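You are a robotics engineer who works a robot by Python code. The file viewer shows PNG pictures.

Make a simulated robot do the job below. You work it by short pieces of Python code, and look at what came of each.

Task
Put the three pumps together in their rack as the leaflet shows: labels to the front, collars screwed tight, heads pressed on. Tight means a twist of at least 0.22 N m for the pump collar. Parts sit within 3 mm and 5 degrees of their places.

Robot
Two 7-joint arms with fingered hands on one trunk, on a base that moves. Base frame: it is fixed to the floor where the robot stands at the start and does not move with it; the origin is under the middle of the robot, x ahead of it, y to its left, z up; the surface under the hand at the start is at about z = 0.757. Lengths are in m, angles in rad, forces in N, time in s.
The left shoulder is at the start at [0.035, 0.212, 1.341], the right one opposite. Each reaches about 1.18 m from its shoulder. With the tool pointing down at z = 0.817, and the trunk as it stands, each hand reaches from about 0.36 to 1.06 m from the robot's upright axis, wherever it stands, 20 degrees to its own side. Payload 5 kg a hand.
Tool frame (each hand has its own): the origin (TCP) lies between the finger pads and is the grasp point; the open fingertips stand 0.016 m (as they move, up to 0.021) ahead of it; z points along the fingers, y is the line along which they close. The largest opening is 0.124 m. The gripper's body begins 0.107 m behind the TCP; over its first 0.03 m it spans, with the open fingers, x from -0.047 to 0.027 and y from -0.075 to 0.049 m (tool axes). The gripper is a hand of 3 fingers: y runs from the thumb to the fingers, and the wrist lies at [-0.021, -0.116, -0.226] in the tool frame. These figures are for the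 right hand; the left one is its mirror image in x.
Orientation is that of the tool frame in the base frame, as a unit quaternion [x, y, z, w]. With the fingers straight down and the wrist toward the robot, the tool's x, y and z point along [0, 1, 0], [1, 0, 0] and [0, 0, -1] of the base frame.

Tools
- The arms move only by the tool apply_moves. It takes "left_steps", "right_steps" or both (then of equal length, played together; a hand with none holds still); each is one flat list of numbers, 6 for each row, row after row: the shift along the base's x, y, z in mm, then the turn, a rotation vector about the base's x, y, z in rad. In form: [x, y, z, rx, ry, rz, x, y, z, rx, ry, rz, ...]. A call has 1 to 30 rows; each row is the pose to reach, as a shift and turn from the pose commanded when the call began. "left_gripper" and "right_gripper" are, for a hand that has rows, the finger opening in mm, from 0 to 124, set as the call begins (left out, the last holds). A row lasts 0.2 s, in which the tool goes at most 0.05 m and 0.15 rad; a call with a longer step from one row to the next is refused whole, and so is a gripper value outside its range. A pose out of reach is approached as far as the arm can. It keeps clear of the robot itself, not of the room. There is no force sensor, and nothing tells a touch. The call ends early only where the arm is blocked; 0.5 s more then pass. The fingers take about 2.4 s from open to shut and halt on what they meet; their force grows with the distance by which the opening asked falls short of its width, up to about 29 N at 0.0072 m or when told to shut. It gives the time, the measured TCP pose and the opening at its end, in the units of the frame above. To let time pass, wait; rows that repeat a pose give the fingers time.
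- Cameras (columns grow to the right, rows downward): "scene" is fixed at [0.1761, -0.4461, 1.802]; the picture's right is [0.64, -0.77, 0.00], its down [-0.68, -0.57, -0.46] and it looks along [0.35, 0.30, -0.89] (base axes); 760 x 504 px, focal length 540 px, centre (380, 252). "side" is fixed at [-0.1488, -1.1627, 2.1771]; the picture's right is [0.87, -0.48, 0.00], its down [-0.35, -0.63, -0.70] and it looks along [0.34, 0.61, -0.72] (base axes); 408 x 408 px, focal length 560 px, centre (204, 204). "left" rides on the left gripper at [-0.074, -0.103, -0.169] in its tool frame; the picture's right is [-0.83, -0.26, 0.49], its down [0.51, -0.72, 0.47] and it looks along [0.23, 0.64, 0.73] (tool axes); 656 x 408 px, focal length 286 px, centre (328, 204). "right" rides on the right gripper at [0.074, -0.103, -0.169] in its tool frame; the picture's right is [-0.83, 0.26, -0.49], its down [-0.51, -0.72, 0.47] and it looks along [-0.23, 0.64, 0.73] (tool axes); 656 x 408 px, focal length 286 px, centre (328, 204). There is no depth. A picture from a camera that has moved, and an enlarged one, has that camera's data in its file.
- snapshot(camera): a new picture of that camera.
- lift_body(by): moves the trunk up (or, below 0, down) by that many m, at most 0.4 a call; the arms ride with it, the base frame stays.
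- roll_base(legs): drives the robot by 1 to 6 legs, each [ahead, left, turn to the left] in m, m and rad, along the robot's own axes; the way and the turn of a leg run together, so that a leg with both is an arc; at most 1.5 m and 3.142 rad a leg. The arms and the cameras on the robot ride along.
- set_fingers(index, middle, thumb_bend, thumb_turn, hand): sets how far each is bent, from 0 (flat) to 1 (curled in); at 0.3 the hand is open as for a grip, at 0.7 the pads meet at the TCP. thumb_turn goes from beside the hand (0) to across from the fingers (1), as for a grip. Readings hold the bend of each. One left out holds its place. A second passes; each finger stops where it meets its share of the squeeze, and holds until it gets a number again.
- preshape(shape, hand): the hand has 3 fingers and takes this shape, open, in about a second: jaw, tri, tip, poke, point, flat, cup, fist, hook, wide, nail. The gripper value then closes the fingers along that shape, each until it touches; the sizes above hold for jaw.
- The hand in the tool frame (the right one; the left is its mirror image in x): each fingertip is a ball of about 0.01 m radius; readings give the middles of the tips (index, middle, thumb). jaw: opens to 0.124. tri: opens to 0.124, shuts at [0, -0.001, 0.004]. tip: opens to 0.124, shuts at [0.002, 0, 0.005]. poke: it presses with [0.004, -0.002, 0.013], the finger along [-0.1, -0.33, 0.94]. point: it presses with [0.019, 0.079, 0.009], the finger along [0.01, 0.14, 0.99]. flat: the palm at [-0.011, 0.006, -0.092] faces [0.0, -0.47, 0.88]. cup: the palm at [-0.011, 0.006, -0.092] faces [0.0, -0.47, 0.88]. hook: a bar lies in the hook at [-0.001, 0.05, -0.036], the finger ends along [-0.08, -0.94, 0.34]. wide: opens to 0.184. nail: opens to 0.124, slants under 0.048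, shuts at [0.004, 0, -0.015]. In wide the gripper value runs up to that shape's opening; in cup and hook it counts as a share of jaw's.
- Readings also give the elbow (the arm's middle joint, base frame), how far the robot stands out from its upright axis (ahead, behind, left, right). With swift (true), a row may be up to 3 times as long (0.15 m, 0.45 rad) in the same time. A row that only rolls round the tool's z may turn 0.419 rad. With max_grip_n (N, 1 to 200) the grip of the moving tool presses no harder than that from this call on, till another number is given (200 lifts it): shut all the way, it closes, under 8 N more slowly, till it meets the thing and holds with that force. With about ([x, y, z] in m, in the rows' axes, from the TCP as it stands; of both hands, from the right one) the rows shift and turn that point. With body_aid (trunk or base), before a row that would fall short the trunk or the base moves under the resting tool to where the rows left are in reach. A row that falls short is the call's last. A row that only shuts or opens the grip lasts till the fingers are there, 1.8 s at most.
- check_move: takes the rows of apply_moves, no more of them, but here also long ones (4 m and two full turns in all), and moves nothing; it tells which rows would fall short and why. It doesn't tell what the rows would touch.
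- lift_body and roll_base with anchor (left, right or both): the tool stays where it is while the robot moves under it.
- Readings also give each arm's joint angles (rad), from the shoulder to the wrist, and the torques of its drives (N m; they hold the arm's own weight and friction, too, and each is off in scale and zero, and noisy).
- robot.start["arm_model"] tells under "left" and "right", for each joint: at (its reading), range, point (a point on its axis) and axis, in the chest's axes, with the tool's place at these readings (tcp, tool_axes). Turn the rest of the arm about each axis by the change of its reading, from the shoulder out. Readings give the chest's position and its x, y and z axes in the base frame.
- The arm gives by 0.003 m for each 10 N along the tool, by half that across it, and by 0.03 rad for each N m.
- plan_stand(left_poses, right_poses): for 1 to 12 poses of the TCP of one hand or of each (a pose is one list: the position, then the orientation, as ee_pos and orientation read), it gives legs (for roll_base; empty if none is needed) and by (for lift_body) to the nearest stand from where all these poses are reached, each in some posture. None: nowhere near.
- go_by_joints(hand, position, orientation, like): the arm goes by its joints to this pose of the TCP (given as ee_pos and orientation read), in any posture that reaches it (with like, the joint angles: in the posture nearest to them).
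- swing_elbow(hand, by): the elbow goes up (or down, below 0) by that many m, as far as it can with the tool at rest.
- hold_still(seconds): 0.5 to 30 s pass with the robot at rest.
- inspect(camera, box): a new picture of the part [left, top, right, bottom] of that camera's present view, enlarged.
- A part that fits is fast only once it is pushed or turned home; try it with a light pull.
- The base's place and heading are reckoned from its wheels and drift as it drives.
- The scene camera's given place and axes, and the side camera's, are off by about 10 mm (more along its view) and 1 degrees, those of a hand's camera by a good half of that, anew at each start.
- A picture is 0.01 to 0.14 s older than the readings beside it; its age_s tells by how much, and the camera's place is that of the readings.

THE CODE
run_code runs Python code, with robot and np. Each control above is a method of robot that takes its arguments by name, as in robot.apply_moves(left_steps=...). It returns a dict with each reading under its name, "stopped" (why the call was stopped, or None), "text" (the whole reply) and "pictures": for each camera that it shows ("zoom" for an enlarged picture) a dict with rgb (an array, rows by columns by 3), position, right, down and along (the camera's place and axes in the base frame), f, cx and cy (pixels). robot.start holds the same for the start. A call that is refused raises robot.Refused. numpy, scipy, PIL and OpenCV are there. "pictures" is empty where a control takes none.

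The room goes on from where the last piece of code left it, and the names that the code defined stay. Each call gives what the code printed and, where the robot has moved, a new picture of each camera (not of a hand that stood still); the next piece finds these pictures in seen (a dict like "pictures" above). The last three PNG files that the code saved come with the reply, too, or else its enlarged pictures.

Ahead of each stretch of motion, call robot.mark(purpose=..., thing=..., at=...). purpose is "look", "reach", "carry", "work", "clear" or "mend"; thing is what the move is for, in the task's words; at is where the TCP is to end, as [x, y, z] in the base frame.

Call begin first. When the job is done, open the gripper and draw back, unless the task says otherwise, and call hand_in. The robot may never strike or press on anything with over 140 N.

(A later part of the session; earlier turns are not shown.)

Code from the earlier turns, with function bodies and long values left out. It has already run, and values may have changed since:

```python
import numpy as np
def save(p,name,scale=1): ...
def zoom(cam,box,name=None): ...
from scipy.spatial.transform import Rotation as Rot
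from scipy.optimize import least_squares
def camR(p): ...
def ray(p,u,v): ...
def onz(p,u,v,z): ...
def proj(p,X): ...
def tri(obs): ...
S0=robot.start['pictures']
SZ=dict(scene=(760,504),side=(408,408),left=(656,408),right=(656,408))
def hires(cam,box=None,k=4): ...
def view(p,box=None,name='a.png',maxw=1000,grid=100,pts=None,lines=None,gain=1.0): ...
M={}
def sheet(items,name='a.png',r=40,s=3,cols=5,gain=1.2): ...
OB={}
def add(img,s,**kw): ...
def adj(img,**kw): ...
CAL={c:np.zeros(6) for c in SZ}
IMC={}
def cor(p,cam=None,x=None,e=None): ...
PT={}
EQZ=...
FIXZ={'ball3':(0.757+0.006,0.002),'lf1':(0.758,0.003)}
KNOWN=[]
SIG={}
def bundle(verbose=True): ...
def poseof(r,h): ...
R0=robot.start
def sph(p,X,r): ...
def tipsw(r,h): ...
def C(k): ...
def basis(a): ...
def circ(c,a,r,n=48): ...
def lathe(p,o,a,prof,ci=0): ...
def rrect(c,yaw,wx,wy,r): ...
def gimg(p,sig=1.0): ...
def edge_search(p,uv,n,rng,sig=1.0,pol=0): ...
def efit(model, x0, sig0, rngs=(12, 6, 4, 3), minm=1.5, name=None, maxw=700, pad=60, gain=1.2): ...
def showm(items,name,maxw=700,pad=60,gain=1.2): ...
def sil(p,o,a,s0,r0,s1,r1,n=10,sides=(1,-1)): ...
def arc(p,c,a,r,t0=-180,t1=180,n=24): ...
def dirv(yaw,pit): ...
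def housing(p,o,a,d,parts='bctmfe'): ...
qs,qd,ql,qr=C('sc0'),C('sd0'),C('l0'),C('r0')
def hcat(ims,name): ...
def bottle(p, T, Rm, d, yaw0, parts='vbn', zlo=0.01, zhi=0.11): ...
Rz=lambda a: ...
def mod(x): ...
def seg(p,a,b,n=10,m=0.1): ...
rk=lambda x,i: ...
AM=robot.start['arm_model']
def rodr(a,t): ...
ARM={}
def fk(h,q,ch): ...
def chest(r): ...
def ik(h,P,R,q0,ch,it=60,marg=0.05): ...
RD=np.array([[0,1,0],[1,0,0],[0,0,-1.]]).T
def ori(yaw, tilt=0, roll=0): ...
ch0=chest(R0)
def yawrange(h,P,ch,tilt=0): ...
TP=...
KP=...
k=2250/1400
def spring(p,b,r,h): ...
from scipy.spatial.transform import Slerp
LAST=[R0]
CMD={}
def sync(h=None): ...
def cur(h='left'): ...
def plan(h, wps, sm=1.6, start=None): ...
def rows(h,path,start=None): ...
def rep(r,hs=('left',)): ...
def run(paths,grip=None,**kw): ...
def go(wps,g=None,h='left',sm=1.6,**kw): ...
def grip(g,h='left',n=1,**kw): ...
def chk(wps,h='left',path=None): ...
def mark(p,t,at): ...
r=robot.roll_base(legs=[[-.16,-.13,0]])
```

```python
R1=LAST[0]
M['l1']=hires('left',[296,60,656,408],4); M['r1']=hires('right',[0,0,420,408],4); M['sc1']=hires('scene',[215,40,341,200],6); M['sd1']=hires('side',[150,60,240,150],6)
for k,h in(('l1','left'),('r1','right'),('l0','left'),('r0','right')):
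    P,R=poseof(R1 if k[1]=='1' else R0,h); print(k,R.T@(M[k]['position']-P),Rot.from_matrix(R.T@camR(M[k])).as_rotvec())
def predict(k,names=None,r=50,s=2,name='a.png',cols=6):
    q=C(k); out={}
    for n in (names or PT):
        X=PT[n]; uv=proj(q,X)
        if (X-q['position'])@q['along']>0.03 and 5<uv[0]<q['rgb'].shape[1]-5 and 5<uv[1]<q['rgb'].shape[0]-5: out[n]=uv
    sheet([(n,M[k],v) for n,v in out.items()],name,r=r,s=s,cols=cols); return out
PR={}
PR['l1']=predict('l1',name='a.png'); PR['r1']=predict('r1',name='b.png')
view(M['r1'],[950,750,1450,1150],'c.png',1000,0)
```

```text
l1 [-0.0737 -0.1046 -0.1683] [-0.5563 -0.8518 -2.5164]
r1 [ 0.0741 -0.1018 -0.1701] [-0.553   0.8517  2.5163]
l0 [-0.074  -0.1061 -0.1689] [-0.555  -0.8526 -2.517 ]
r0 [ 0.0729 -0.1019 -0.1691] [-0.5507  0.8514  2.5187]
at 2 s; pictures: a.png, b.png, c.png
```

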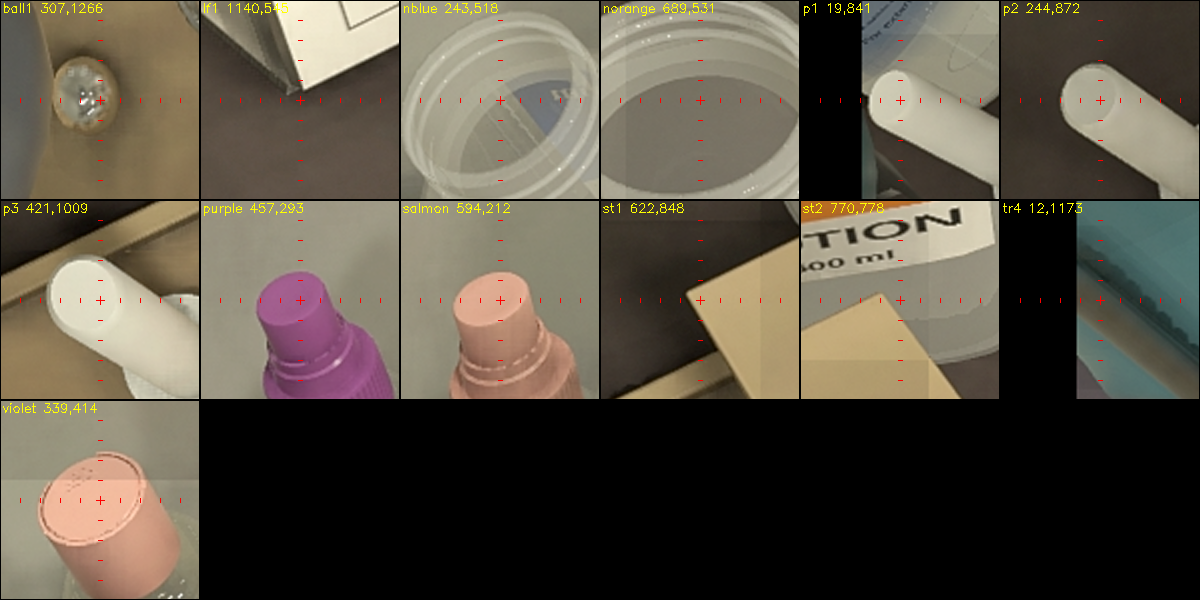

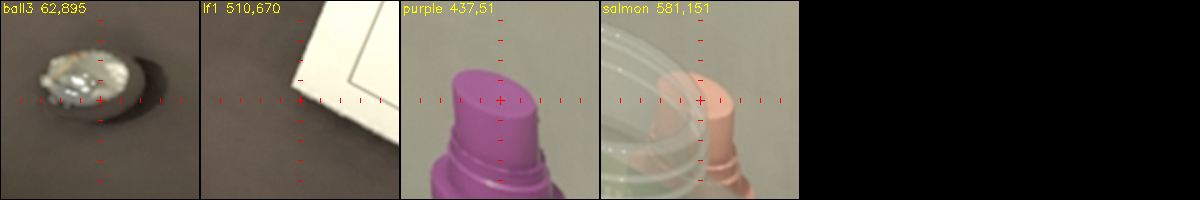

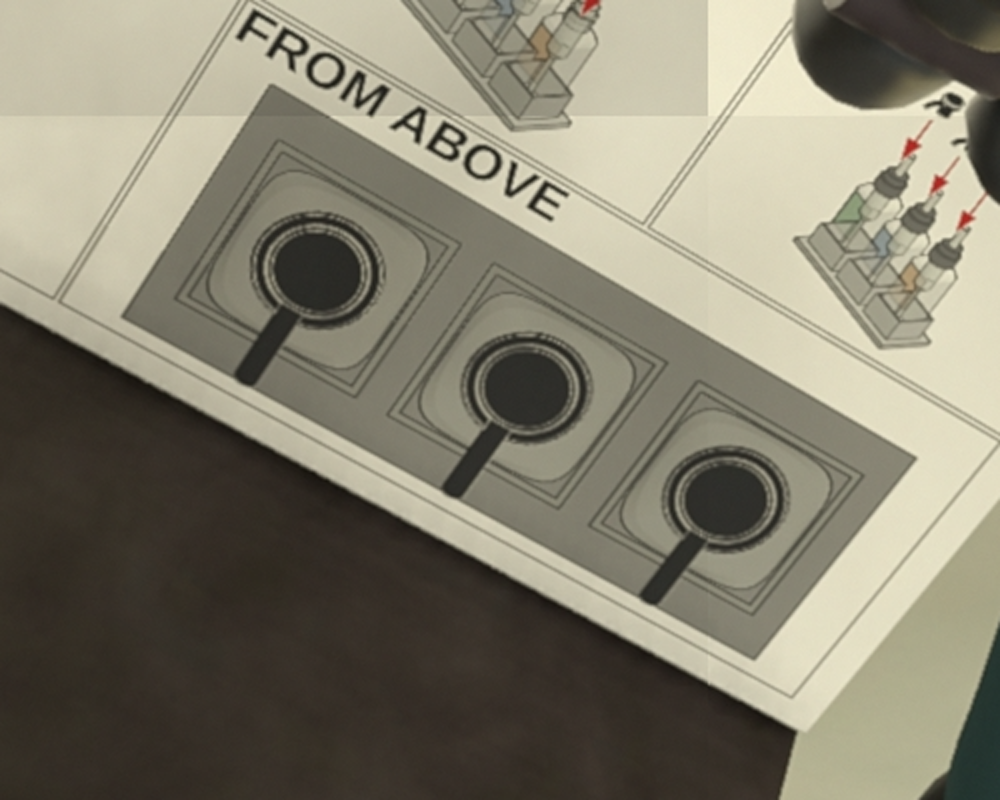

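```python
def take(k,**kw):
    for n,d in kw.items(): OB[(k,n)]=PR[k][n]+np.array(d,float)
take('l1',ball1=(-7.5,-3),lf1=(1.5,-4),p2=(-5.5,-3),p3=(-8,-4),purple=(-4,-1.5),salmon=(-4.5,-1.5),st1=(-7.5,-3),st2=(-9,-4),violet=(-4,-1),p1=(-3.5,-2.5))
take('r1',ball3=(-3.5,-7),lf1=(-4.5,-7),purple=(-3,-4),salmon=(-3,-3))
for k in ('l0','l1','r0','r1'): print(k,M[k]['position'],M[k]['along'])
# bundle with a shared odometry offset for the pre-drive pictures
PRE={'l0','r0'}; ODO=np.zeros(3); ESIG=np.array([.0004]*3+[.001]*3)
def odo(p,o):
    q=dict(p); R=Rz(o[2]); q['position']=R@p['position']+[o[0],o[1],0]
    for k in('right','down','along'): q[k]=R@p[k]
    return q
def C(k): return cor(odo(M[k],ODO) if k in PRE else M[k],e=IMC.get(k))
def bundle(verbose=True):
    from scipy.sparse import lil_matrix
    names=sorted({k[1] for k in OB if sum(kk[1]==k[1] for kk in OB)>1})
    cams=list(SZ); imgs=sorted({k[0] for k in OB if M[k[0]]['cam'] in('left','right')})
    X0=np.array([tri([(C(k[0]),*v) for k,v in OB.items() if k[1]==n])[0] for n in names])
    nc=6*len(cams)+3; ni=6*len(imgs)
    keys=[k for k in OB if k[1] in names]
    byimg={}
    for k in keys: byimg.setdefault(k[0],[]).append(k)
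    UV={im:np.array([OB[k] for k in ks]) for im,ks in byimg.items()}; SG={im:np.array([SIG.get(k,0.0003) for k in ks])[:,None] for im,ks in byimg.items()}
    def f(x,det=False):
        Cc={c:x[6*i:6*i+6] for i,c in enumerate(cams)}; o=x[nc-3:nc]; E={c:x[nc+6*i:nc+6*i+6] for i,c in enumerate(imgs)}
        X=x[nc+ni:].reshape(-1,3); P=dict(zip(names,X)); r=[o/np.array([.003,.003,.004])]; D={}
        for im,ks in byimg.items():
            q=cor(odo(M[im],o) if im in PRE else M[im],x=Cc[M[im]['cam']],e=E.get(im))
            XX=np.array([P[k[1]] for k in ks]); e=proj(q,XX)-UV[im]
            e=e*((XX-q['position'])@q['along']/q['f'])[:,None]
            if det: D.update(zip(ks,e*1000))
            r.append((e/SG[im]).ravel())
        for im,uv,Xw,sg in KNOWN:
            q=cor(M[im],x=Cc[M[im]['cam']]); e=(proj(q,Xw)-uv)*((Xw-q['position'])@q['along'])/q['f']; r.append(e/sg); D[(im,'K%.3f'%Xw[0])]=e*1000
        for c in cams: r.append(Cc[c]/(np.array([.007,.007,.015,.012,.012,.012])*(1 if c in('scene','side') else .55)))
        for im in imgs: r.append(E[im]/ESIG)
        for g in EQZ:
            z=np.array([P[n][2] for n in g if n in P])
            if len(z)>1: r.append((z-z.mean())/0.0002)
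        for n,(z,s) in FIXZ.items():
            if n in P: r.append([(P[n][2]-z)/s])
        if det: return Cc,E,P,D,o
        return np.concatenate(r)
    x0=np.concatenate([np.concatenate([CAL[c] for c in cams]),ODO,*[IMC.get(i,np.zeros(6)) for i in imgs],X0.ravel()])
    s=least_squares(f,x0,loss='soft_l1',f_scale=2,x_scale=0.001,max_nfev=15)
    Cc,E,P,D,o=f(s.x,True); CAL.update(Cc); IMC.update(E); PT.update(P); ODO[:]=o
    cov=np.linalg.inv(s.jac.T@s.jac); sd=np.sqrt(np.diag(cov))
    for i,c in enumerate(cams): print(c,CAL[c],'sd',sd[6*i:6*i+6])
    print('odo',ODO,{k:(v*1000).round(1).tolist() for k,v in E.items()})
    for i,n in enumerate(names):
        if verbose is True or n in verbose: print(n,P[n],'sd',(sd[nc+ni+3*i:nc+ni+3*i+3]*1000).round(1),' '.join(f'{k[0]}:{np.linalg.norm(D[k]):.1f}' for k in keys if k[1]==n))
    print('big',{k:v.round(1) for k,v in D.items() if k[1].startswith('K') or np.linalg.norm(v)>0.7})
bundle(['norange','nblue','r1','r3','ball3','lf1','c3'])
chk([((.6048,-.058,.97),ori(-15))]); chk([((.42,-.56,.95),ori(80))],'right')
```

```text
l0 [0.5957 0.1321 1.2161] [ 0.6408  0.2321 -0.7318]
l1 [0.4368 0.0017 1.2168] [ 0.641   0.232  -0.7317]
r0 [ 0.5023 -0.2672  1.2417] [ 0.6406 -0.2308 -0.7323]
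r1 [ 0.3419 -0.3973  1.2426] [ 0.6409 -0.2314 -0.732 ]
scene [ 0.0005 -0.0019  0.0035 -0.0081  0.0082  0.0044] sd [0.0033 0.0033 0.0057 0.0028 0.0034 0.0038]
side [ 0.002   0.0021 -0.0104  0.0063 -0.0086  0.0082] sd [0.0049 0.0042 0.0095 0.0024 0.0032 0.0038]
left [ 0.0019  0.0015  0.003  -0.0029  0.0003 -0.0014] sd [0.0031 0.0028 0.0032 0.0036 0.0032 0.0038]
right [-0.0018 -0.0003  0.0051 -0.0042  0.0024  0.0008] sd [0.003  0.0027 0.0033 0.0034 0.0043 0.0034]
odo [ 0.0014  0.0022 -0.0012] {'l0': [-0.0, -0.1, -0.1, 0.1, 0.1, -0.0], 'l1': [0.1, 0.1, 0.1, -0.1, -0.1, 0.0], 'r0': [-0.1, -0.0, -0.0, -0.1, -0.2, 0.1], 'r1': [0.1, 0.0, 0.0, 0.0, 0.3, -0.1]}
ball3 [ 0.4586 -0.1617  0.7628] sd [3.6 3.2 1.7] sc0:0.0 sd0:0.1 r1:0.1
c3 [ 0.33   -0.0005  0.7971] sd [3.8 3.4 2.2] sd0:0.0 sc0:0.0
lf1 [ 0.6052 -0.2008  0.7607] sd [3.7 3.3 2. ] sc0:0.1 r0:0.2 l1:0.1 r1:0.1
nblue [0.6925 0.0514 0.9169] sd [3.8 3.5 1.9] sc0:0.2 l0:0.4 sd0:0.2
norange [ 0.6058 -0.0569  0.9169] sd [3.6 3.1 1.9] sc0:0.0 sd0:0.0
r1 [ 0.4079 -0.1256  0.8076] sd [3.6 3.2 1.9] sd0:0.2 sc0:0.1
r3 [ 0.3423 -0.1906  0.8076] sd [3.6 3.1 1.9] sd0:0.2 sc0:0.1
big {}
6 rows: every row is in reach
left fingertips at the last pose, as now bent (base frame): [[0.672, -0.083, 0.965], [0.679, -0.059, 0.964], [0.536, -0.038, 0.967]]
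12 rows: every row is in reach
right fingertips at the last pose, as now bent (base frame): [[0.425, -0.487, 0.946], [0.449, -0.491, 0.945], [0.409, -0.63, 0.948]]
at 2 s; pictures: scene, side
```

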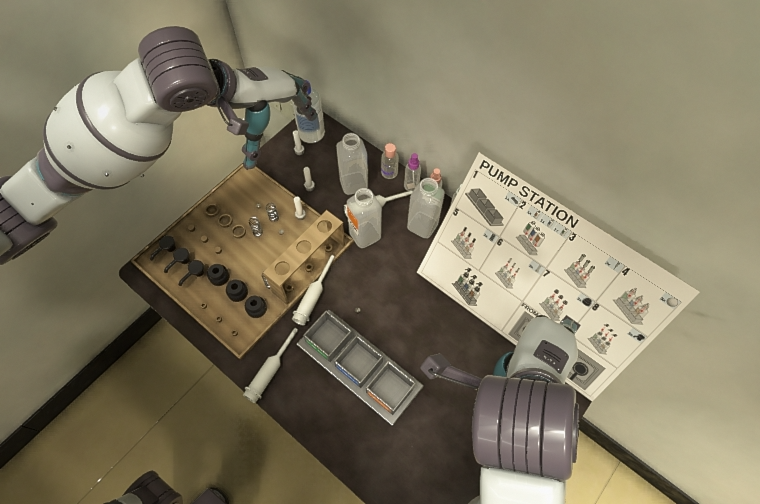

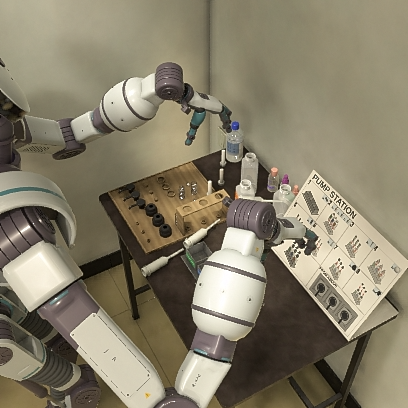

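```python
LOG=[]
_rep=rep
def rep(r,hs=('left',)):
    _rep(r,hs)
    for h in hs:
        p=r['pictures'].get(h)
        LOG.append(dict(h=h,cmd=CMD[h],meas=poseof(r,h),q=r[h+'_joint angles'],ch=chest(r),cam=None if p is None else (np.array(p['position']),camR(p)),w=r[h+'_gripper_width'],tips=np.array(r[h+'_fingertips']),tq=r[h+'_joint torques'],bend=r[h+'_bend']))
mark('reach','orange bottle',[.6058,-.057,.912])
r=run({'left':plan('left',[((.6058,-.057,.965),ori(-60))]),'right':plan('right',[((.42,-.56,.96),ori(80))])},{'left':62})
print(r['left_fingertips'],r['left_bend'],r['chest position'],r['right_elbow'],list(r['pictures']))
```

```text
left t=5.1 stopped None pos [ 0.6061 -0.054   0.9641] err mm [ 0.3  3.  -0.9] rot err [ 0.003  -0.0033 -0.0036] w 0.0613 q [ 1.03  0.42 -0.59  1.55  1.03 -1.39 -0.44]
right t=5.1 stopped None pos [ 0.4206 -0.5591  0.9602] err mm [0.6 0.9 0.2] rot err [-0.002   0.0002 -0.0037] w 0.1238 q [ 0.58  0.99 -0.18  1.7   1.63 -1.54 -1.12]
[[-0.0078, 0.0406, 0.0049], [0.0149, 0.0415, 0.0047], [0.0005, -0.0413, 0.0025]] [0.5, 0.5, 0.5, 1.0] [-0.1439, -0.1293, 1.3455] [-0.0065, -0.7377, 1.0986] []
at 5 s; pictures: scene, right, left, side
```

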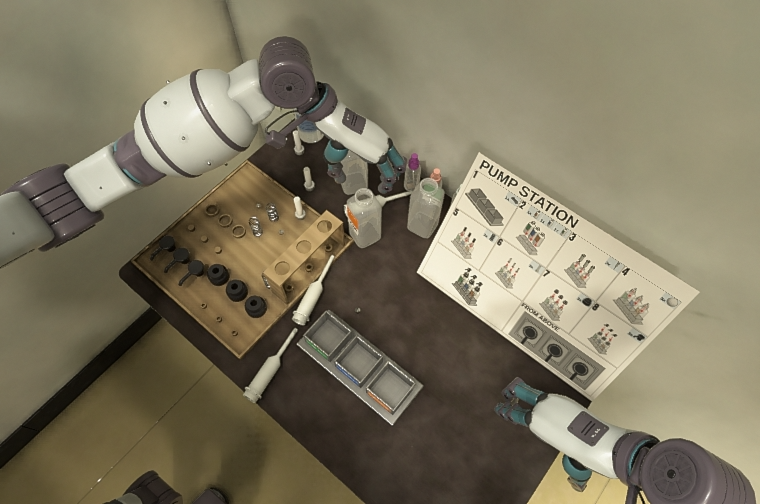

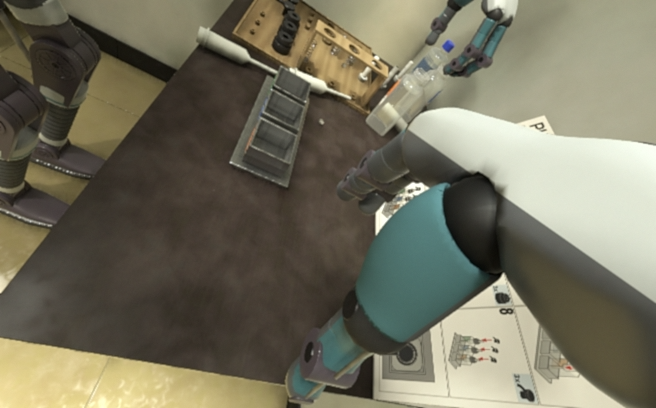

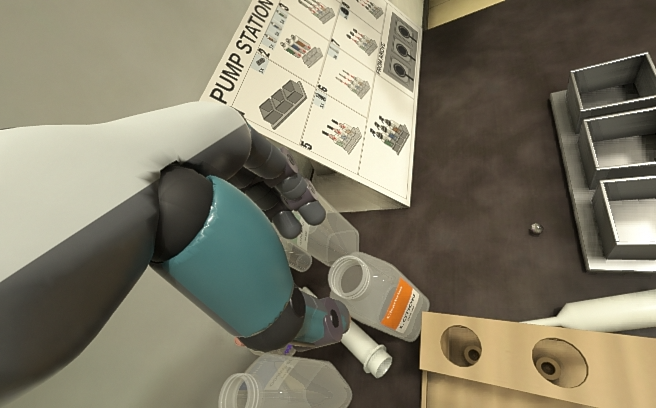

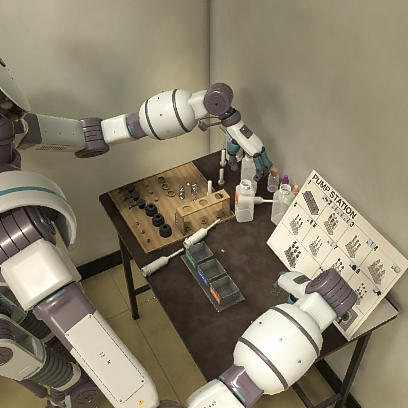

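```python
R2=LAST[0]
M['l2']=hires('left',[200,0,656,408],4); M['r2']=hires('right',[170,0,496,202],6); M['sc2']=hires('scene',[250,70,440,236],6); M['sd2']=hires('side',[140,110,276,312],6)
for k,h in(('l2','left'),('r2','right')):
    P,R=poseof(R2,h); print(k,R.T@(M[k]['position']-P),Rot.from_matrix(R.T@camR(M[k])).as_rotvec())
qs=C('sc0')
k=2250/1400; s=1400/840
for n,(u,v) in dict(r5=(1060+743/s,1400+848/s),r6=(1060+1015/s,1400+1077/s),r7=(1060+1240/s,1400+800/s),r8=(1060+970/s,1400+578/s)).items():
    OB[('sc0',n)]=np.array([u,v]); PT[n]=onz(qs,u,v,PT['r1'][2])
for n,(u,v) in dict(b1=(1060+50/s,1400+404/s),b2=(1060+1008/s,1400+1220/s),b3=(1060+1322/s,1400+824/s),b4=(1060+372/s,1400+58/s)).items():
    OB[('sc0',n)]=np.array([u,v]); PT[n]=onz(qs,u,v,.765)
for n,(u,v) in dict(so1=(783,583),so2=(705,660),so3=(625,740)).items():
    OB[('sc0',n)]=np.array([u,v])*k; PT[n]=onz(qs,u*k,v*k,PT['st1'][2])
PR['l2']=predict('l2',name='a.png',r=60,s=2,cols=6); PR['r2']=predict('r2',name='b.png',r=40,s=3,cols=7); PR['sd2']=predict('sd2',['r5','r6','r7','r8','b1','b2','b3','so1','so2','so3','norange','nblue','violet','purple','salmon','lf1'],name='c.png',r=30,s=4)
```

```text
l2 [-0.0751 -0.1016 -0.1676] [-0.5543 -0.8494 -2.5176]
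r2 [ 0.0723 -0.1027 -0.1686] [-0.556   0.8545  2.5132]
at 5 s; pictures: a.png, b.png, c.png
```

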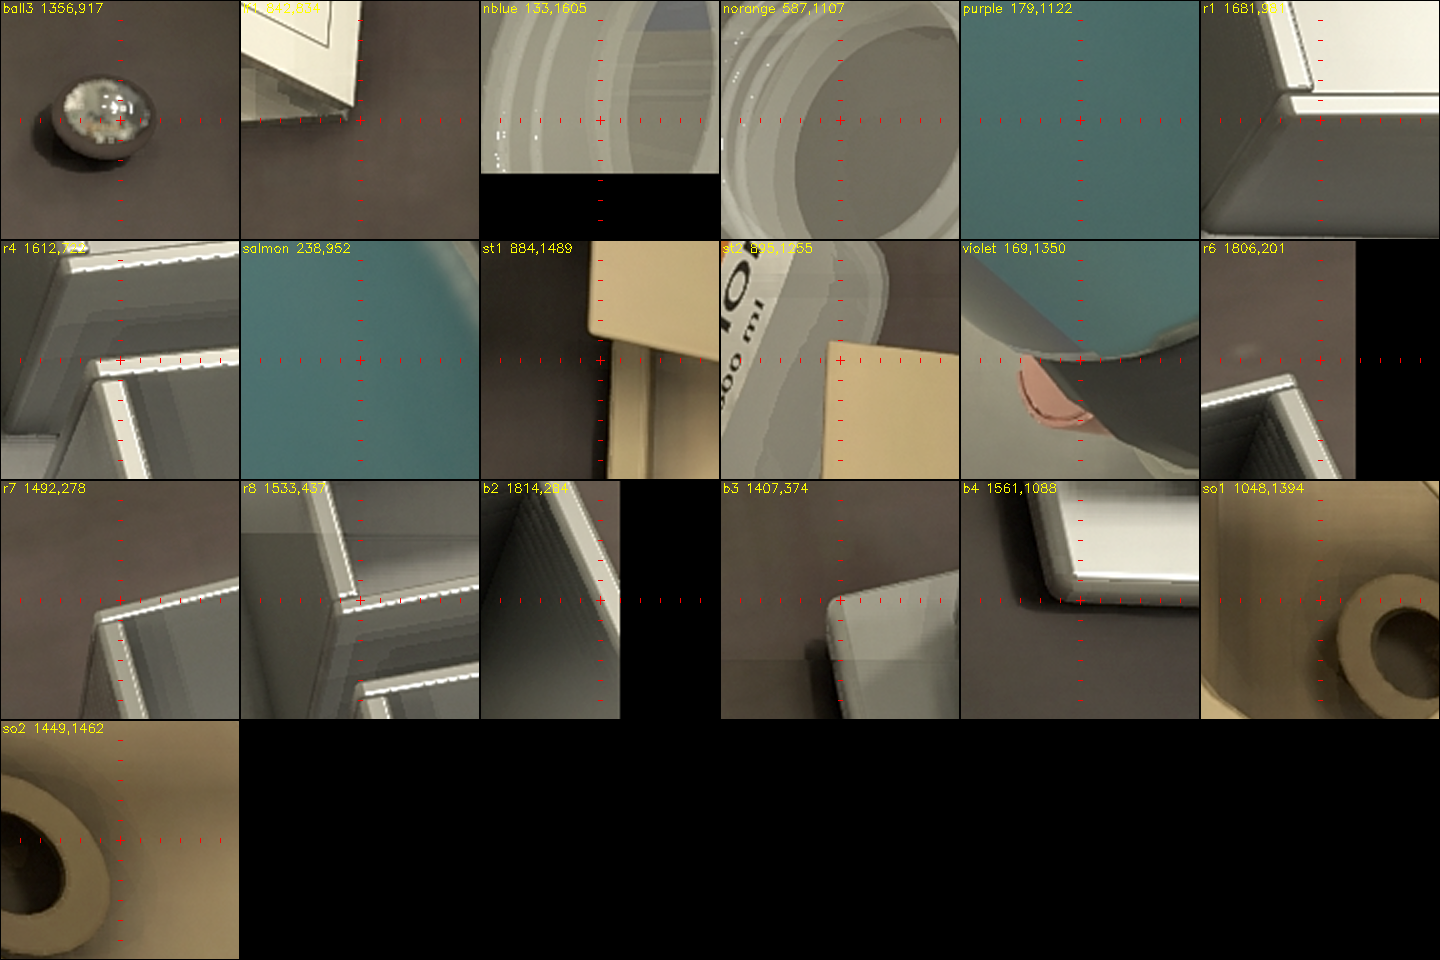

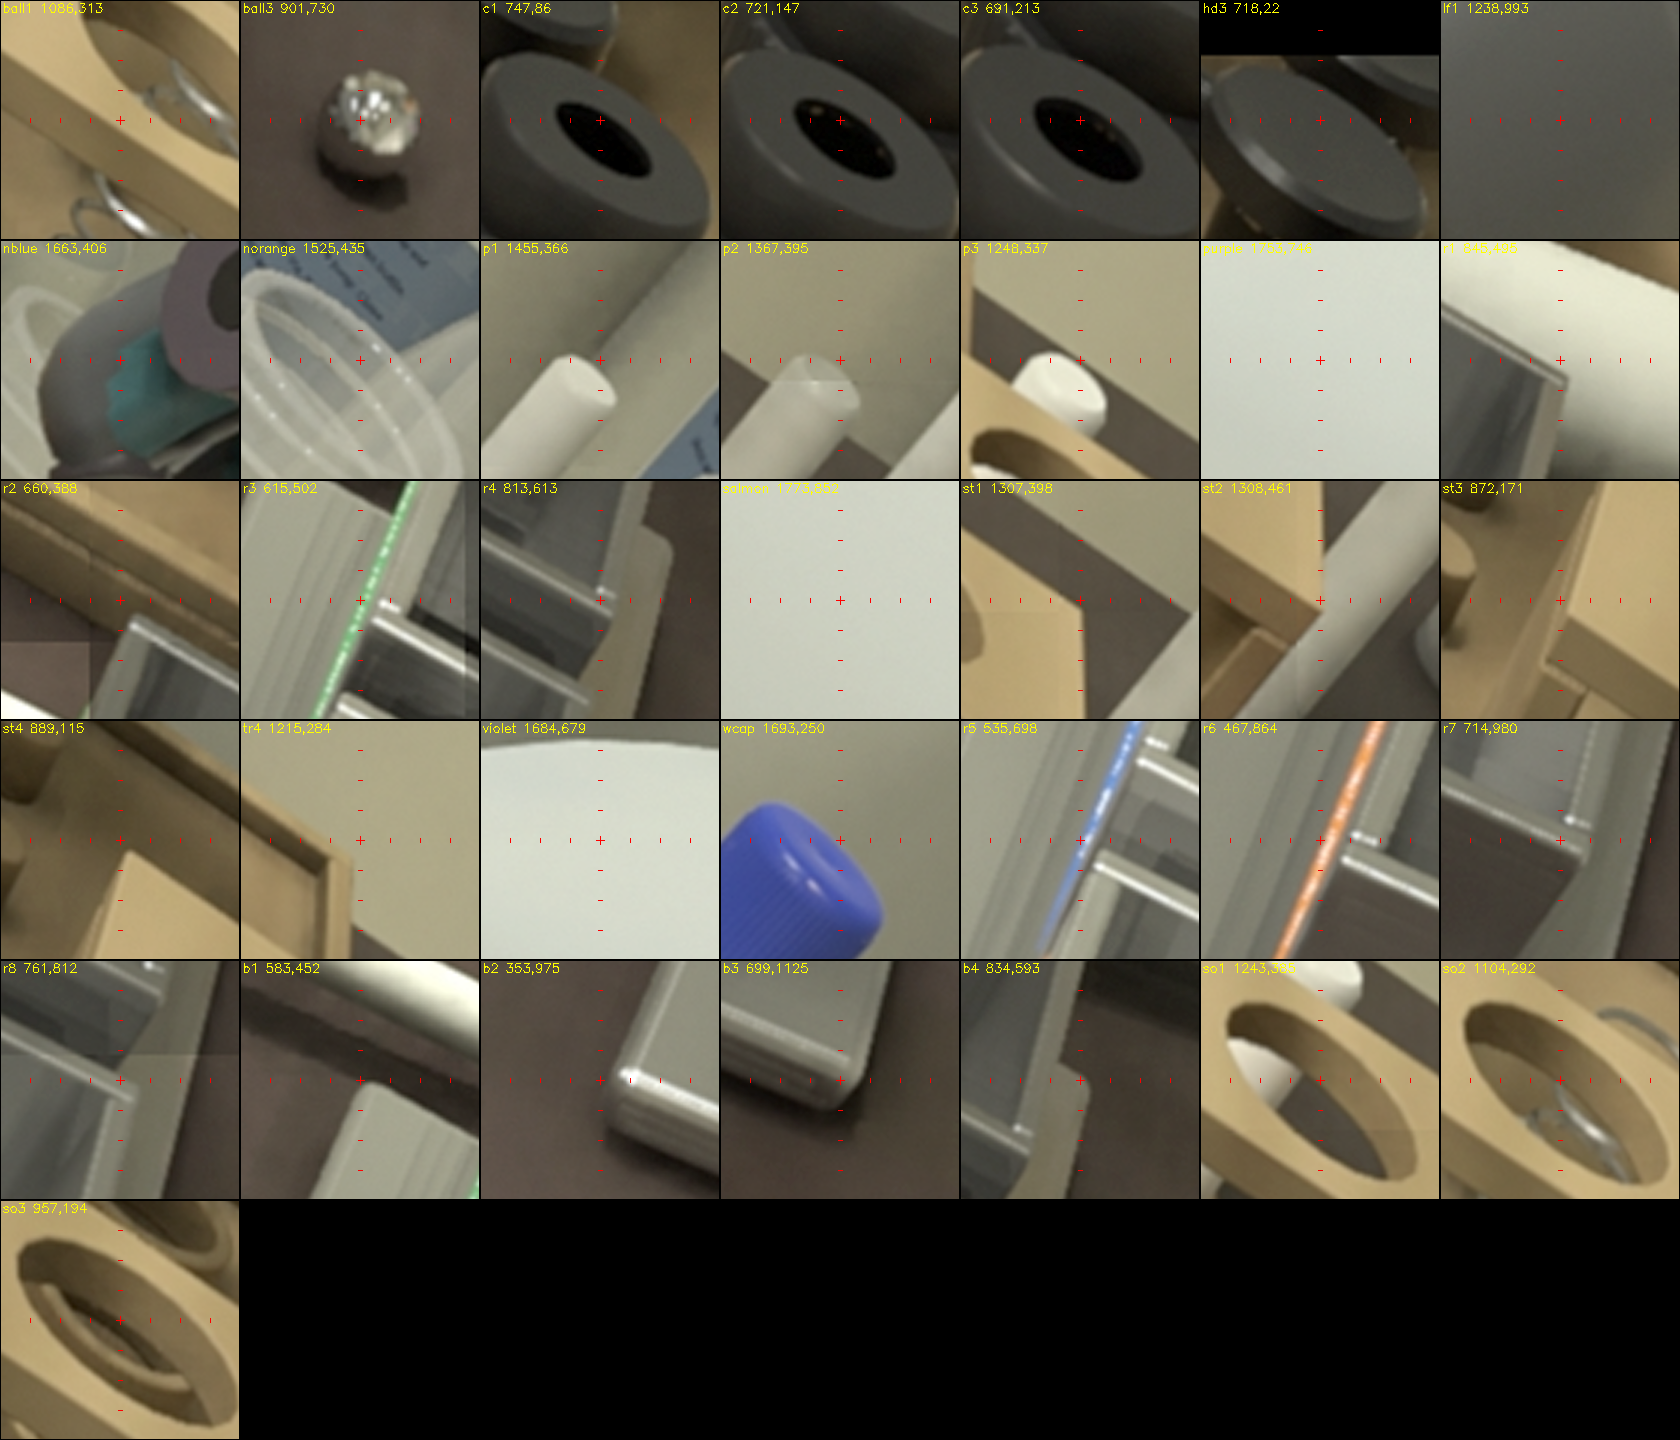

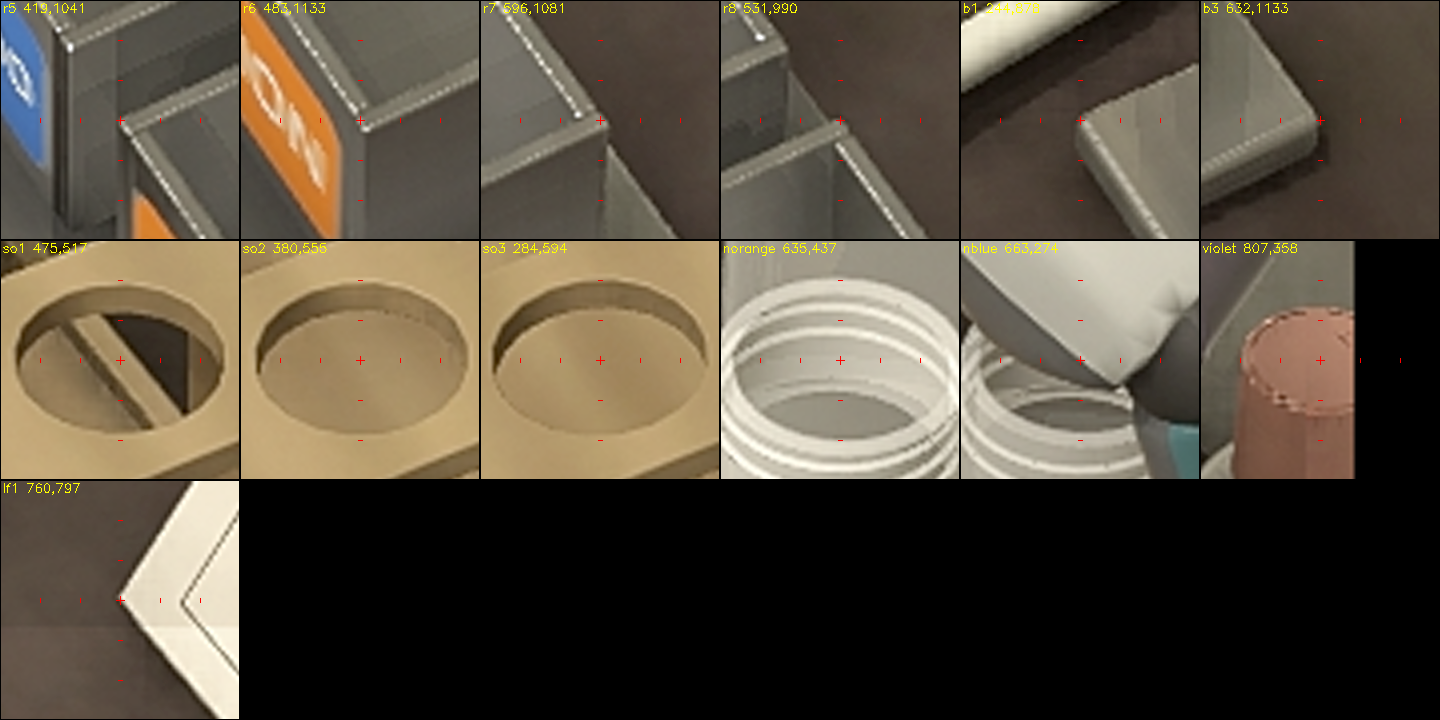

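```python
take('l2',ball3=(-8.5,-1),lf1=(-3,-7),r1=(-16,-2.5),r4=(-15.5,0),st1=(-6.5,-13.5),st2=(-6,-10),r6=(-13,7),r7=(-14,6),r8=(-13,0))
take('r2',ball3=(3,2),c1=(1.3,6.5),c2=(1.7,6),c3=(3,6),hd3=(0,7),p1=(-4.5,6.5),p2=(-3.5,7),p3=(-4,7.5),r1=(2.7,6),r2=(3,5),r3=(3,6.5),r4=(4,5),st1=(0,3),st2=(1,4),st3=(1,7.5),st4=(2,4),r5=(4.5,7),r6=(7,7),r7=(7,4),r8=(4.5,5),so1=(0.5,3.5),so2=(2,4.5),so3=(2.3,4),wcap=(-6,7))
take('sd2',r5=(0,0.5),r6=(1,2.5),r7=(2,0.5),r8=(1,0),so1=(-0.3,-0.3),so2=(0.3,-0.5),so3=(0,-0.7),lf1=(-0.5,-0.5))
EQZ[1]+=['so1','so2','so3']; EQZ[4]+=['r5','r6','r7','r8']
for k in OB:
    if k[1][0]=='r' and k[1][1].isdigit(): SIG[k]=0.0005
FIXZ={'ball3':(0.757+0.0055,0.0015)}
bundle()
```

```text
scene [-0.0003 -0.0023  0.009  -0.0092  0.0094  0.0017] sd [0.002  0.0021 0.0024 0.0018 0.0019 0.0018]
side [ 0.0019  0.0001 -0.0005  0.0047 -0.0082  0.0059] sd [0.0031 0.0028 0.0036 0.0014 0.0018 0.0017]
left [ 0.0033  0.0024  0.0033 -0.0016  0.0022 -0.005 ] sd [0.0012 0.0011 0.0014 0.0021 0.0018 0.0018]
right [-0.0039  0.0001  0.0053 -0.0021  0.0057 -0.0004] sd [0.001  0.0011 0.0015 0.0018 0.0015 0.0017]
odo [ 0.0003  0.002  -0.0019] {'l0': [0.0, 0.0, 0.1, 0.1, 0.1, 0.2], 'l1': [0.1, 0.0, 0.1, -0.1, 0.2, 0.0], 'l2': [-0.0, -0.0, -0.1, -0.1, -0.3, -0.4], 'r0': [0.0, -0.0, -0.1, -0.0, -0.0, -0.2], 'r1': [0.0, -0.0, 0.1, -0.1, 0.3, -0.1], 'r2': [-0.1, 0.0, -0.0, 0.1, -0.1, 0.3]}
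ball1 [0.5034 0.1656 0.7714] sd [1.1 1.2 1.8] sc0:0.2 sd0:0.1 l1:0.3
ball3 [ 0.4588 -0.1625  0.7634] sd [0.6 0.6 1.5] sc0:0.4 sd0:0.2 r1:0.1 l2:0.3 r2:0.5
c1 [0.3307 0.1068 0.7975] sd [1.  1.  1.6] sd0:0.1 sc0:0.1 r2:0.2
c2 [0.3307 0.0518 0.7975] sd [0.9 1.  1.6] sd0:0.1 sc0:0.0 r2:0.1
c3 [ 0.3307 -0.003   0.7975] sd [0.8 0.9 1.6] sd0:0.1 sc0:0.1 r2:0.2
hd1 [0.3107 0.2358 0.7951] sd [1.2 1.3 1.7] sd0:0.3 sc0:0.3
hd2 [0.3104 0.1908 0.795 ] sd [1.1 1.2 1.7] sd0:0.2 sc0:0.2
hd3 [0.3103 0.1459 0.7951] sd [1.  1.2 1.7] sd0:0.1 sc0:0.2 r2:0.1
lf1 [ 0.6037 -0.202   0.7634] sd [0.6 0.6 1.6] sc0:0.2 r0:0.1 l1:0.1 r1:0.1 l2:0.3 sd2:0.2
lf2 [ 0.7544 -0.2023  1.0222] sd [2.1 1.  2.5] sc0:0.1 r0:0.1
nblue [0.6906 0.0494 0.9168] sd [1.  1.  1.6] sc0:0.2 l0:0.4 sd0:0.2
norange [ 0.6047 -0.0583  0.9168] sd [0.8 0.8 1.6] sc0:0.0 sd0:0.0
p1 [0.6766 0.2072 0.8292] sd [1.2 1.2 1.6] sc0:0.1 l0:0.2 sd0:0.2 l1:0.2 r2:0.1
p2 [0.618  0.1194 0.8293] sd [1.  1.  1.6] sc0:0.3 l0:0.4 sd0:0.2 l1:0.2 r2:0.3
p3 [0.5462 0.0783 0.837 ] sd [0.9 0.9 1.6] sc0:0.1 sd0:0.4 l1:0.3 r2:0.5
purple [ 0.7699 -0.0574  0.8733] sd [1.  0.9 1.6] sc0:0.2 l0:0.2 r0:0.1 l1:0.1 r1:0.1
r1 [ 0.4085 -0.1267  0.8073] sd [0.6 0.7 1.5] sd0:0.4 sc0:0.3 l2:0.1 r2:0.0
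r2 [ 0.3429 -0.1275  0.8073] sd [0.7 0.8 1.5] sd0:0.2 sc0:0.4 r2:0.3
r3 [ 0.3432 -0.1916  0.8073] sd [0.7 0.7 1.5] sd0:0.6 sc0:0.2 r2:0.4
r4 [ 0.4084 -0.1917  0.8073] sd [0.6 0.7 1.5] sd0:0.4 sc0:0.2 l2:0.3 r2:0.1
r5 [ 0.3432 -0.2835  0.8073] sd [0.6 0.7 1.5] sc0:0.2 r2:0.6 sd2:0.4
r6 [ 0.3432 -0.3474  0.8072] sd [0.6 0.7 1.5] sc0:0.4 l2:0.5 r2:0.4 sd2:0.4
r7 [ 0.4086 -0.3476  0.8073] sd [0.6 0.6 1.5] sc0:0.5 l2:0.4 r2:0.4 sd2:0.3
r8 [ 0.4086 -0.2838  0.8074] sd [0.6 0.6 1.5] sc0:0.2 l2:0.7 r2:0.3 sd2:0.5
salmon [ 0.7709 -0.1154  0.87  ] sd [0.9 0.9 1.6] sc0:0.1 l0:0.2 r0:0.2 l1:0.3 r1:0.1
so1 [ 0.5252 -0.0228  0.8637] sd [0.8 0.8 1.5] sc0:0.1 r2:0.2 sd2:0.1
so2 [ 0.4653 -0.0228  0.8636] sd [0.8 0.8 1.5] sc0:0.2 r2:0.2 sd2:0.0
so3 [ 0.4054 -0.0231  0.8637] sd [0.8 0.8 1.5] sc0:0.1 r2:0.1 sd2:0.1
st1 [ 0.555  -0.0008  0.8637] sd [0.8 0.8 1.5] sc0:0.2 sd0:0.3 l1:0.2 l2:0.1 r2:0.3
st2 [ 0.5549 -0.0447  0.8636] sd [0.7 0.7 1.5] sc0:0.3 sd0:0.2 l1:0.0 l2:0.1 r2:0.4
st3 [ 0.376  -0.0449  0.8634] sd [0.7 0.8 1.5] sc0:0.1 sd0:0.3 r2:0.8
st4 [ 0.3757 -0.0016  0.8636] sd [0.8 0.8 1.5] sc0:0.4 sd0:0.6 r2:0.2
tr4 [0.5748 0.2769 0.7708] sd [1.5 2.1 2.6] sc0:0.1 sd0:0.1
violet [0.7661 0.005  0.8534] sd [1.  1.  1.6] sc0:0.0 l0:0.1 r0:0.3 l1:0.1
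wcap [0.7349 0.2222 0.9227] sd [1.3 1.3 1.7] sc0:0.3 l0:0.2 sd0:0.4 r2:0.1
big {('l2', 'r8'): array([0.2, 0.7]), ('r2', 'st3'): array([ 0.4, -0.7])}
at 5 s; pictures: none, as the robot has not moved
```

```python
MOUNT={'left':(np.array([-.0743,-.1032,-.1686]),Rot.from_rotvec([-0.5545,-0.8520,-2.5168]).as_matrix()),'right':(np.array([.0743,-.1032,-.1686]),Rot.from_rotvec([-0.5545,0.8520,2.5168]).as_matrix())}
def tcpcam(p,h='left'):
    R=camR(p)@MOUNT[h][1].T; return np.array(p['position'])-R@MOUNT[h][0],R
P,R=tcpcam(M['l2']); print(P,Rot.from_matrix(R@ori(-60).T).as_rotvec(),R2['left_ee_pos'],fk('left',R2['left_joint angles'],chest(R2))[0])
for k,rr in(('l0',R0),('l1',R1),('r0',R0),('r1',R1),('r2',R2)):
    h=M[k]['cam']; print(k,tcpcam(M[k],h)[0],rr[h+'_ee_pos'],fk(h,rr[h+'_joint angles'],chest(rr))[0])
tw=P+np.array(R2['left_fingertips'])@R.T
for k,n in(('sc2','a.png'),('sd2','b.png'),('r2','c.png')):
    q=C(k); uv=proj(q,np.vstack([tw,P+R@[0,-.06,-.13],P+R@[0,.06,-.1]])); view(q,[*(uv.min(0)-70),*(uv.max(0)+70)],n,1000,50,lines=[sph(q,X,.01) for X in tw],gain=1.3)
```

```text
[ 0.6061 -0.0554  0.9629] [ 0.0047 -0.0025 -0.0032] [0.6061, -0.054, 0.9641] [ 0.6063 -0.0568  0.9632]
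l0 [0.6989 0.2065 1.0476] [0.7018, 0.2061, 1.0472] [0.701  0.2073 1.0483]
l1 [0.5401 0.0761 1.0483] [0.5415, 0.0753, 1.0485] [0.5419 0.0766 1.0485]
r0 [ 0.6055 -0.3413  1.073 ] [0.6044, -0.3403, 1.0728] [ 0.6042 -0.3404  1.0733]
r1 [ 0.4451 -0.4714  1.0739] [0.4437, -0.4714, 1.0725] [ 0.4438 -0.4703  1.073 ]
r2 [ 0.4228 -0.5584  0.9606] [0.4206, -0.5591, 0.9602] [ 0.4206 -0.5596  0.9585]
at 5 s; pictures: a.png, b.png, c.png
```

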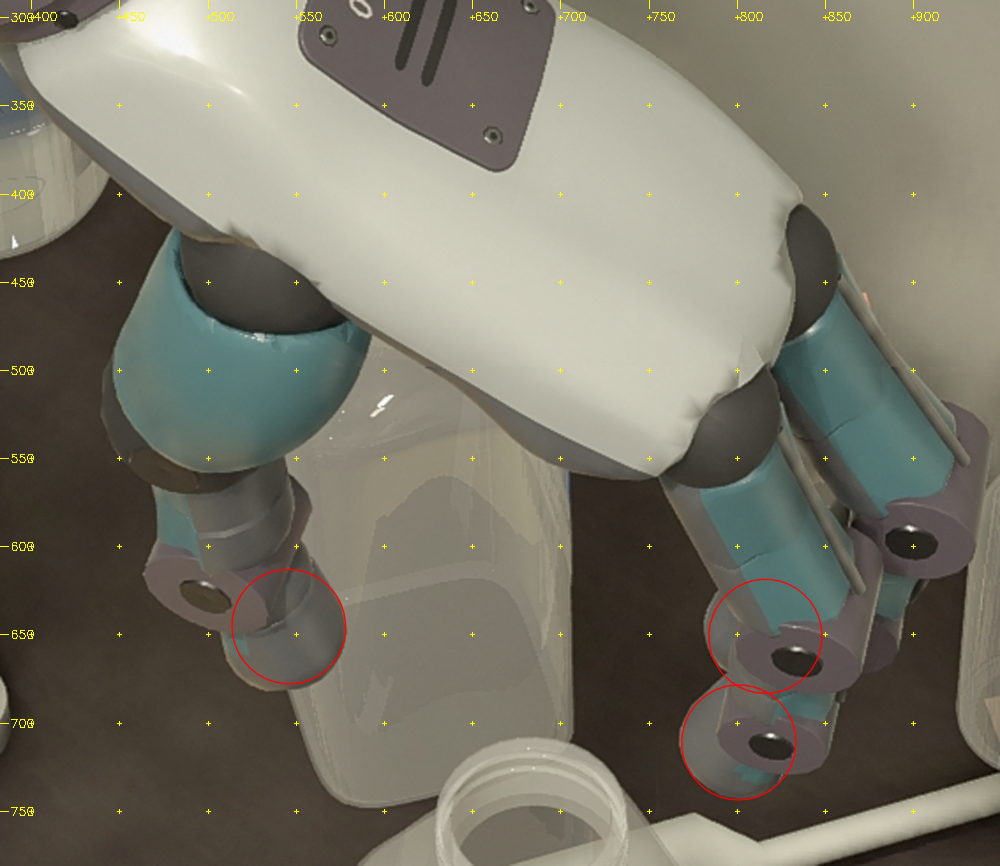

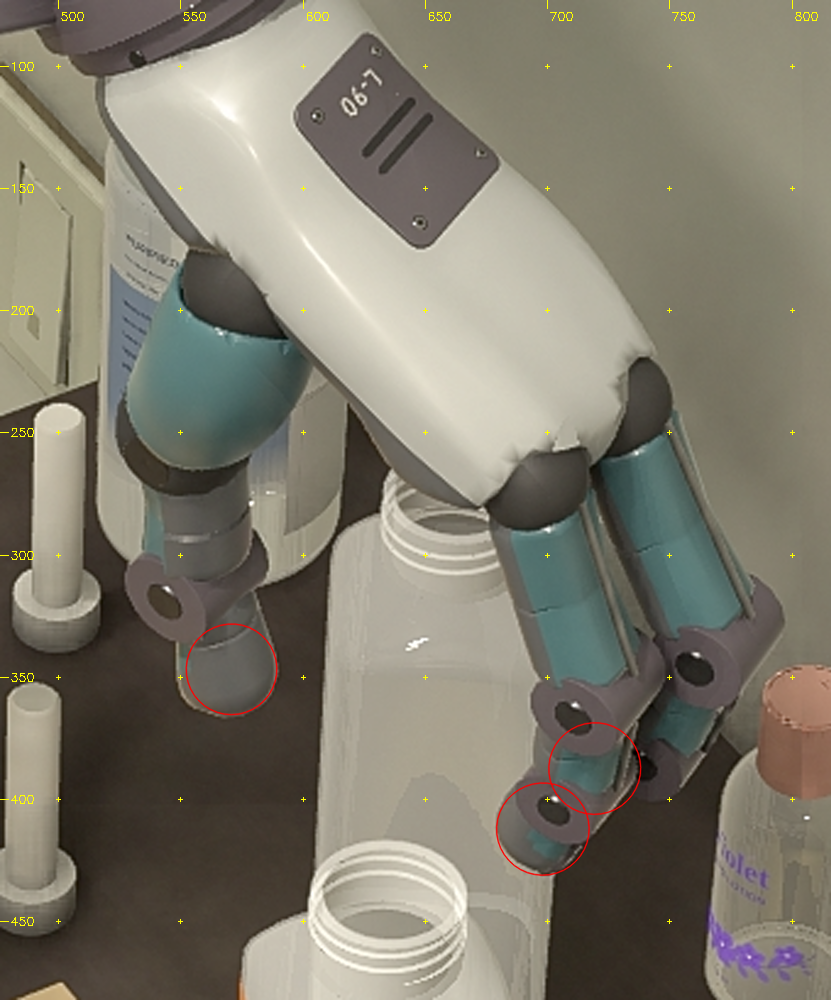

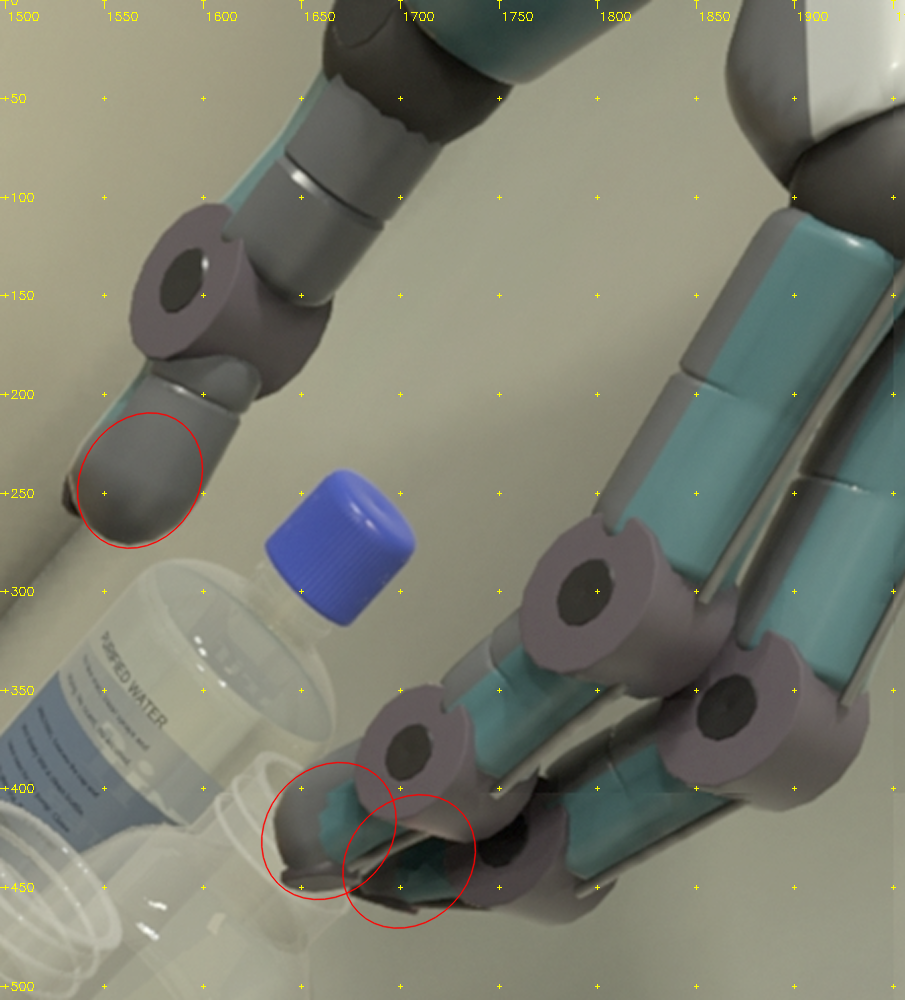

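```python
a,b,c=C('sc2'),C('sd2'),C('r2')
for n,o in dict(iPIP=[(a,834,665),(b,711,366),(c,1794,301)],iDIP=[(a,820,713),(b,703,404),(c,1704,382)],tIP=[(a,498,628),(b,543,319),(c,1589,142)],tMCP=[(a,475,555),(c,1690,12)],iMCP=[(a,793,533),(b,697,268),(c,1935,90)],mMCP=[(a,825,445),(b,731,238)],tB=[(a,540,435),(b,574,188)],mPIP=[(a,899,598),(b,760,347),(c,1866,359)]).items():
    X,e=tri(o); print(n,(R.T@(X-P)*1000).round(1),np.round(np.array(e)*1000,1))
# true commanded pose is best guessed from the camera pose
CMD['left']=(np.array([.6061,-.0555,.9634]),CMD['left'][1])
NO=np.array([.6047,-.0583,.9168])
Rg=ori(-60)
tgt=NO+Rg@[-.002,0,0]+[0,0,-.005]
r=go([(tgt,Rg,.02)],g=50)
```

```text
iPIP [-22.7  52.5 -45.3] [0.4 0.3 0.2]
iDIP [-19.6  48.3 -14.1] [0.3 0.2 0.1]
tIP [-12.5 -51.8 -22.7] [0.2 0.  0.2]
tMCP [-14.8 -53.9 -63.7] [1.8 1.8]
iMCP [-17.9  37.1 -99.4] [1.5 2.3 2.8]
mMCP [  10.9   42.7 -102.9] [0.2 0.2]
tB [ -18.2  -32.5 -125.5] [0.9 0.9]
mPIP [  4.   67.6 -45.1] [0.3 0.2 0.4]
left t=6.5 stopped None pos [ 0.6021 -0.0604  0.9131] err mm [-0.9 -1.1  1.3] rot err [ 0.0049 -0.0028 -0.0036] w 0.0504 q [ 0.98  0.42 -0.61  1.52  1.01 -1.32 -0.48]
at 7 s; pictures: scene, left, side
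```

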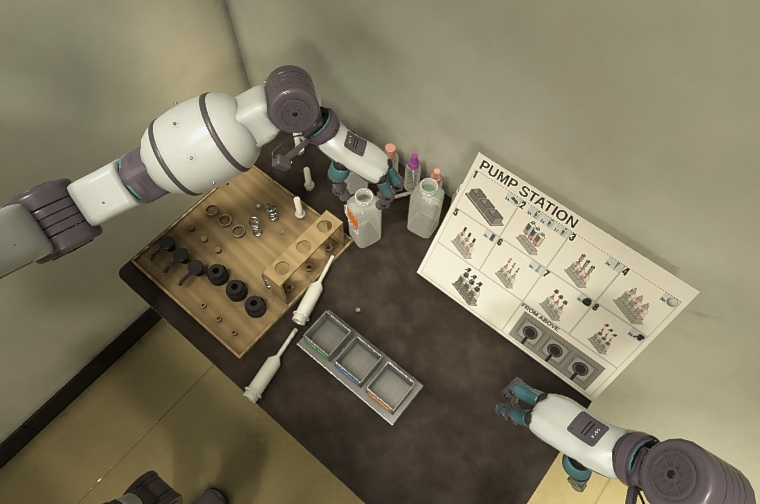

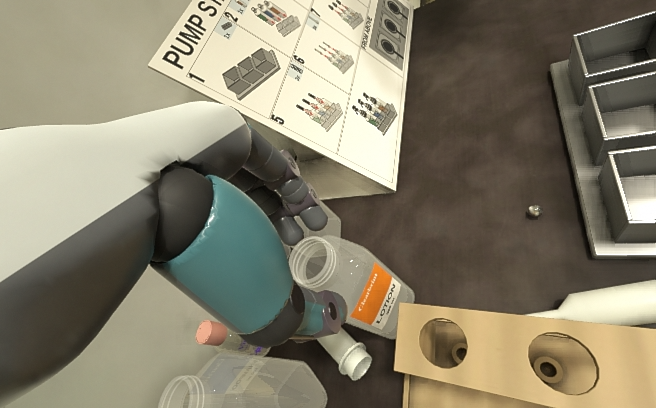

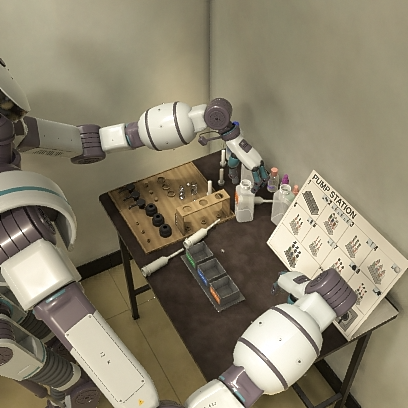

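```python
r=grip(0,max_grip_n=15); print(r['left_fingertips'],r['left_bend'])
def grab(cam,X,rad,k=6):
    # enlarged, calibrated picture around world points X
    p=robot.inspect(camera=cam,box=[0,0,*SZ[cam]])['pictures']['zoom'] if cam in('left','right') else S0[cam]
    q=cor(p,cam); X=np.atleast_2d(X); uv=proj(q,X); d=np.min((X-q['position'])@q['along']); m=rad*q['f']/max(d,.05)
    W,H=SZ[cam]; box=[*(uv.min(0)-m),*(uv.max(0)+m+1)]
    if box[0]>W-8 or box[1]>H-8 or box[2]<8 or box[3]<8: return None
    return cor(hires(cam,box,k))
def look(X,rad=.05,cams=('scene','side','left','right'),name='a.png',maxw=600,lines=None,gain=1.2,k=None):
    Q={c:grab(c,X,rad,k or (4 if c=='left' else 6)) for c in cams}; Q={c:q for c,q in Q.items() if q is not None}
    if name: hcat([view(q,None,None,maxw,0,gain=gain,lines=None if lines is None else lines(q)) for q in Q.values()],name)
    return Q
Q=look([NO,NO-[0,0,.15]],.045,('scene','side','left'),maxw=700)
```

```text
left t=8.0 stopped None pos [ 0.6022 -0.0605  0.9136] err mm [-0.8 -1.2  1.8] rot err [ 0.003  -0.0033 -0.0036] w 0.0272 q [ 0.98  0.42 -0.61  1.52  1.01 -1.32 -0.48]
[[-0.0077, 0.022, 0.0046], [0.0169, 0.0222, 0.0053], [0.0002, -0.0268, 0.0035]] [0.62, 0.62, 0.6, 1.0]
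at 8 s; pictures: scene, left, side, a.png
```

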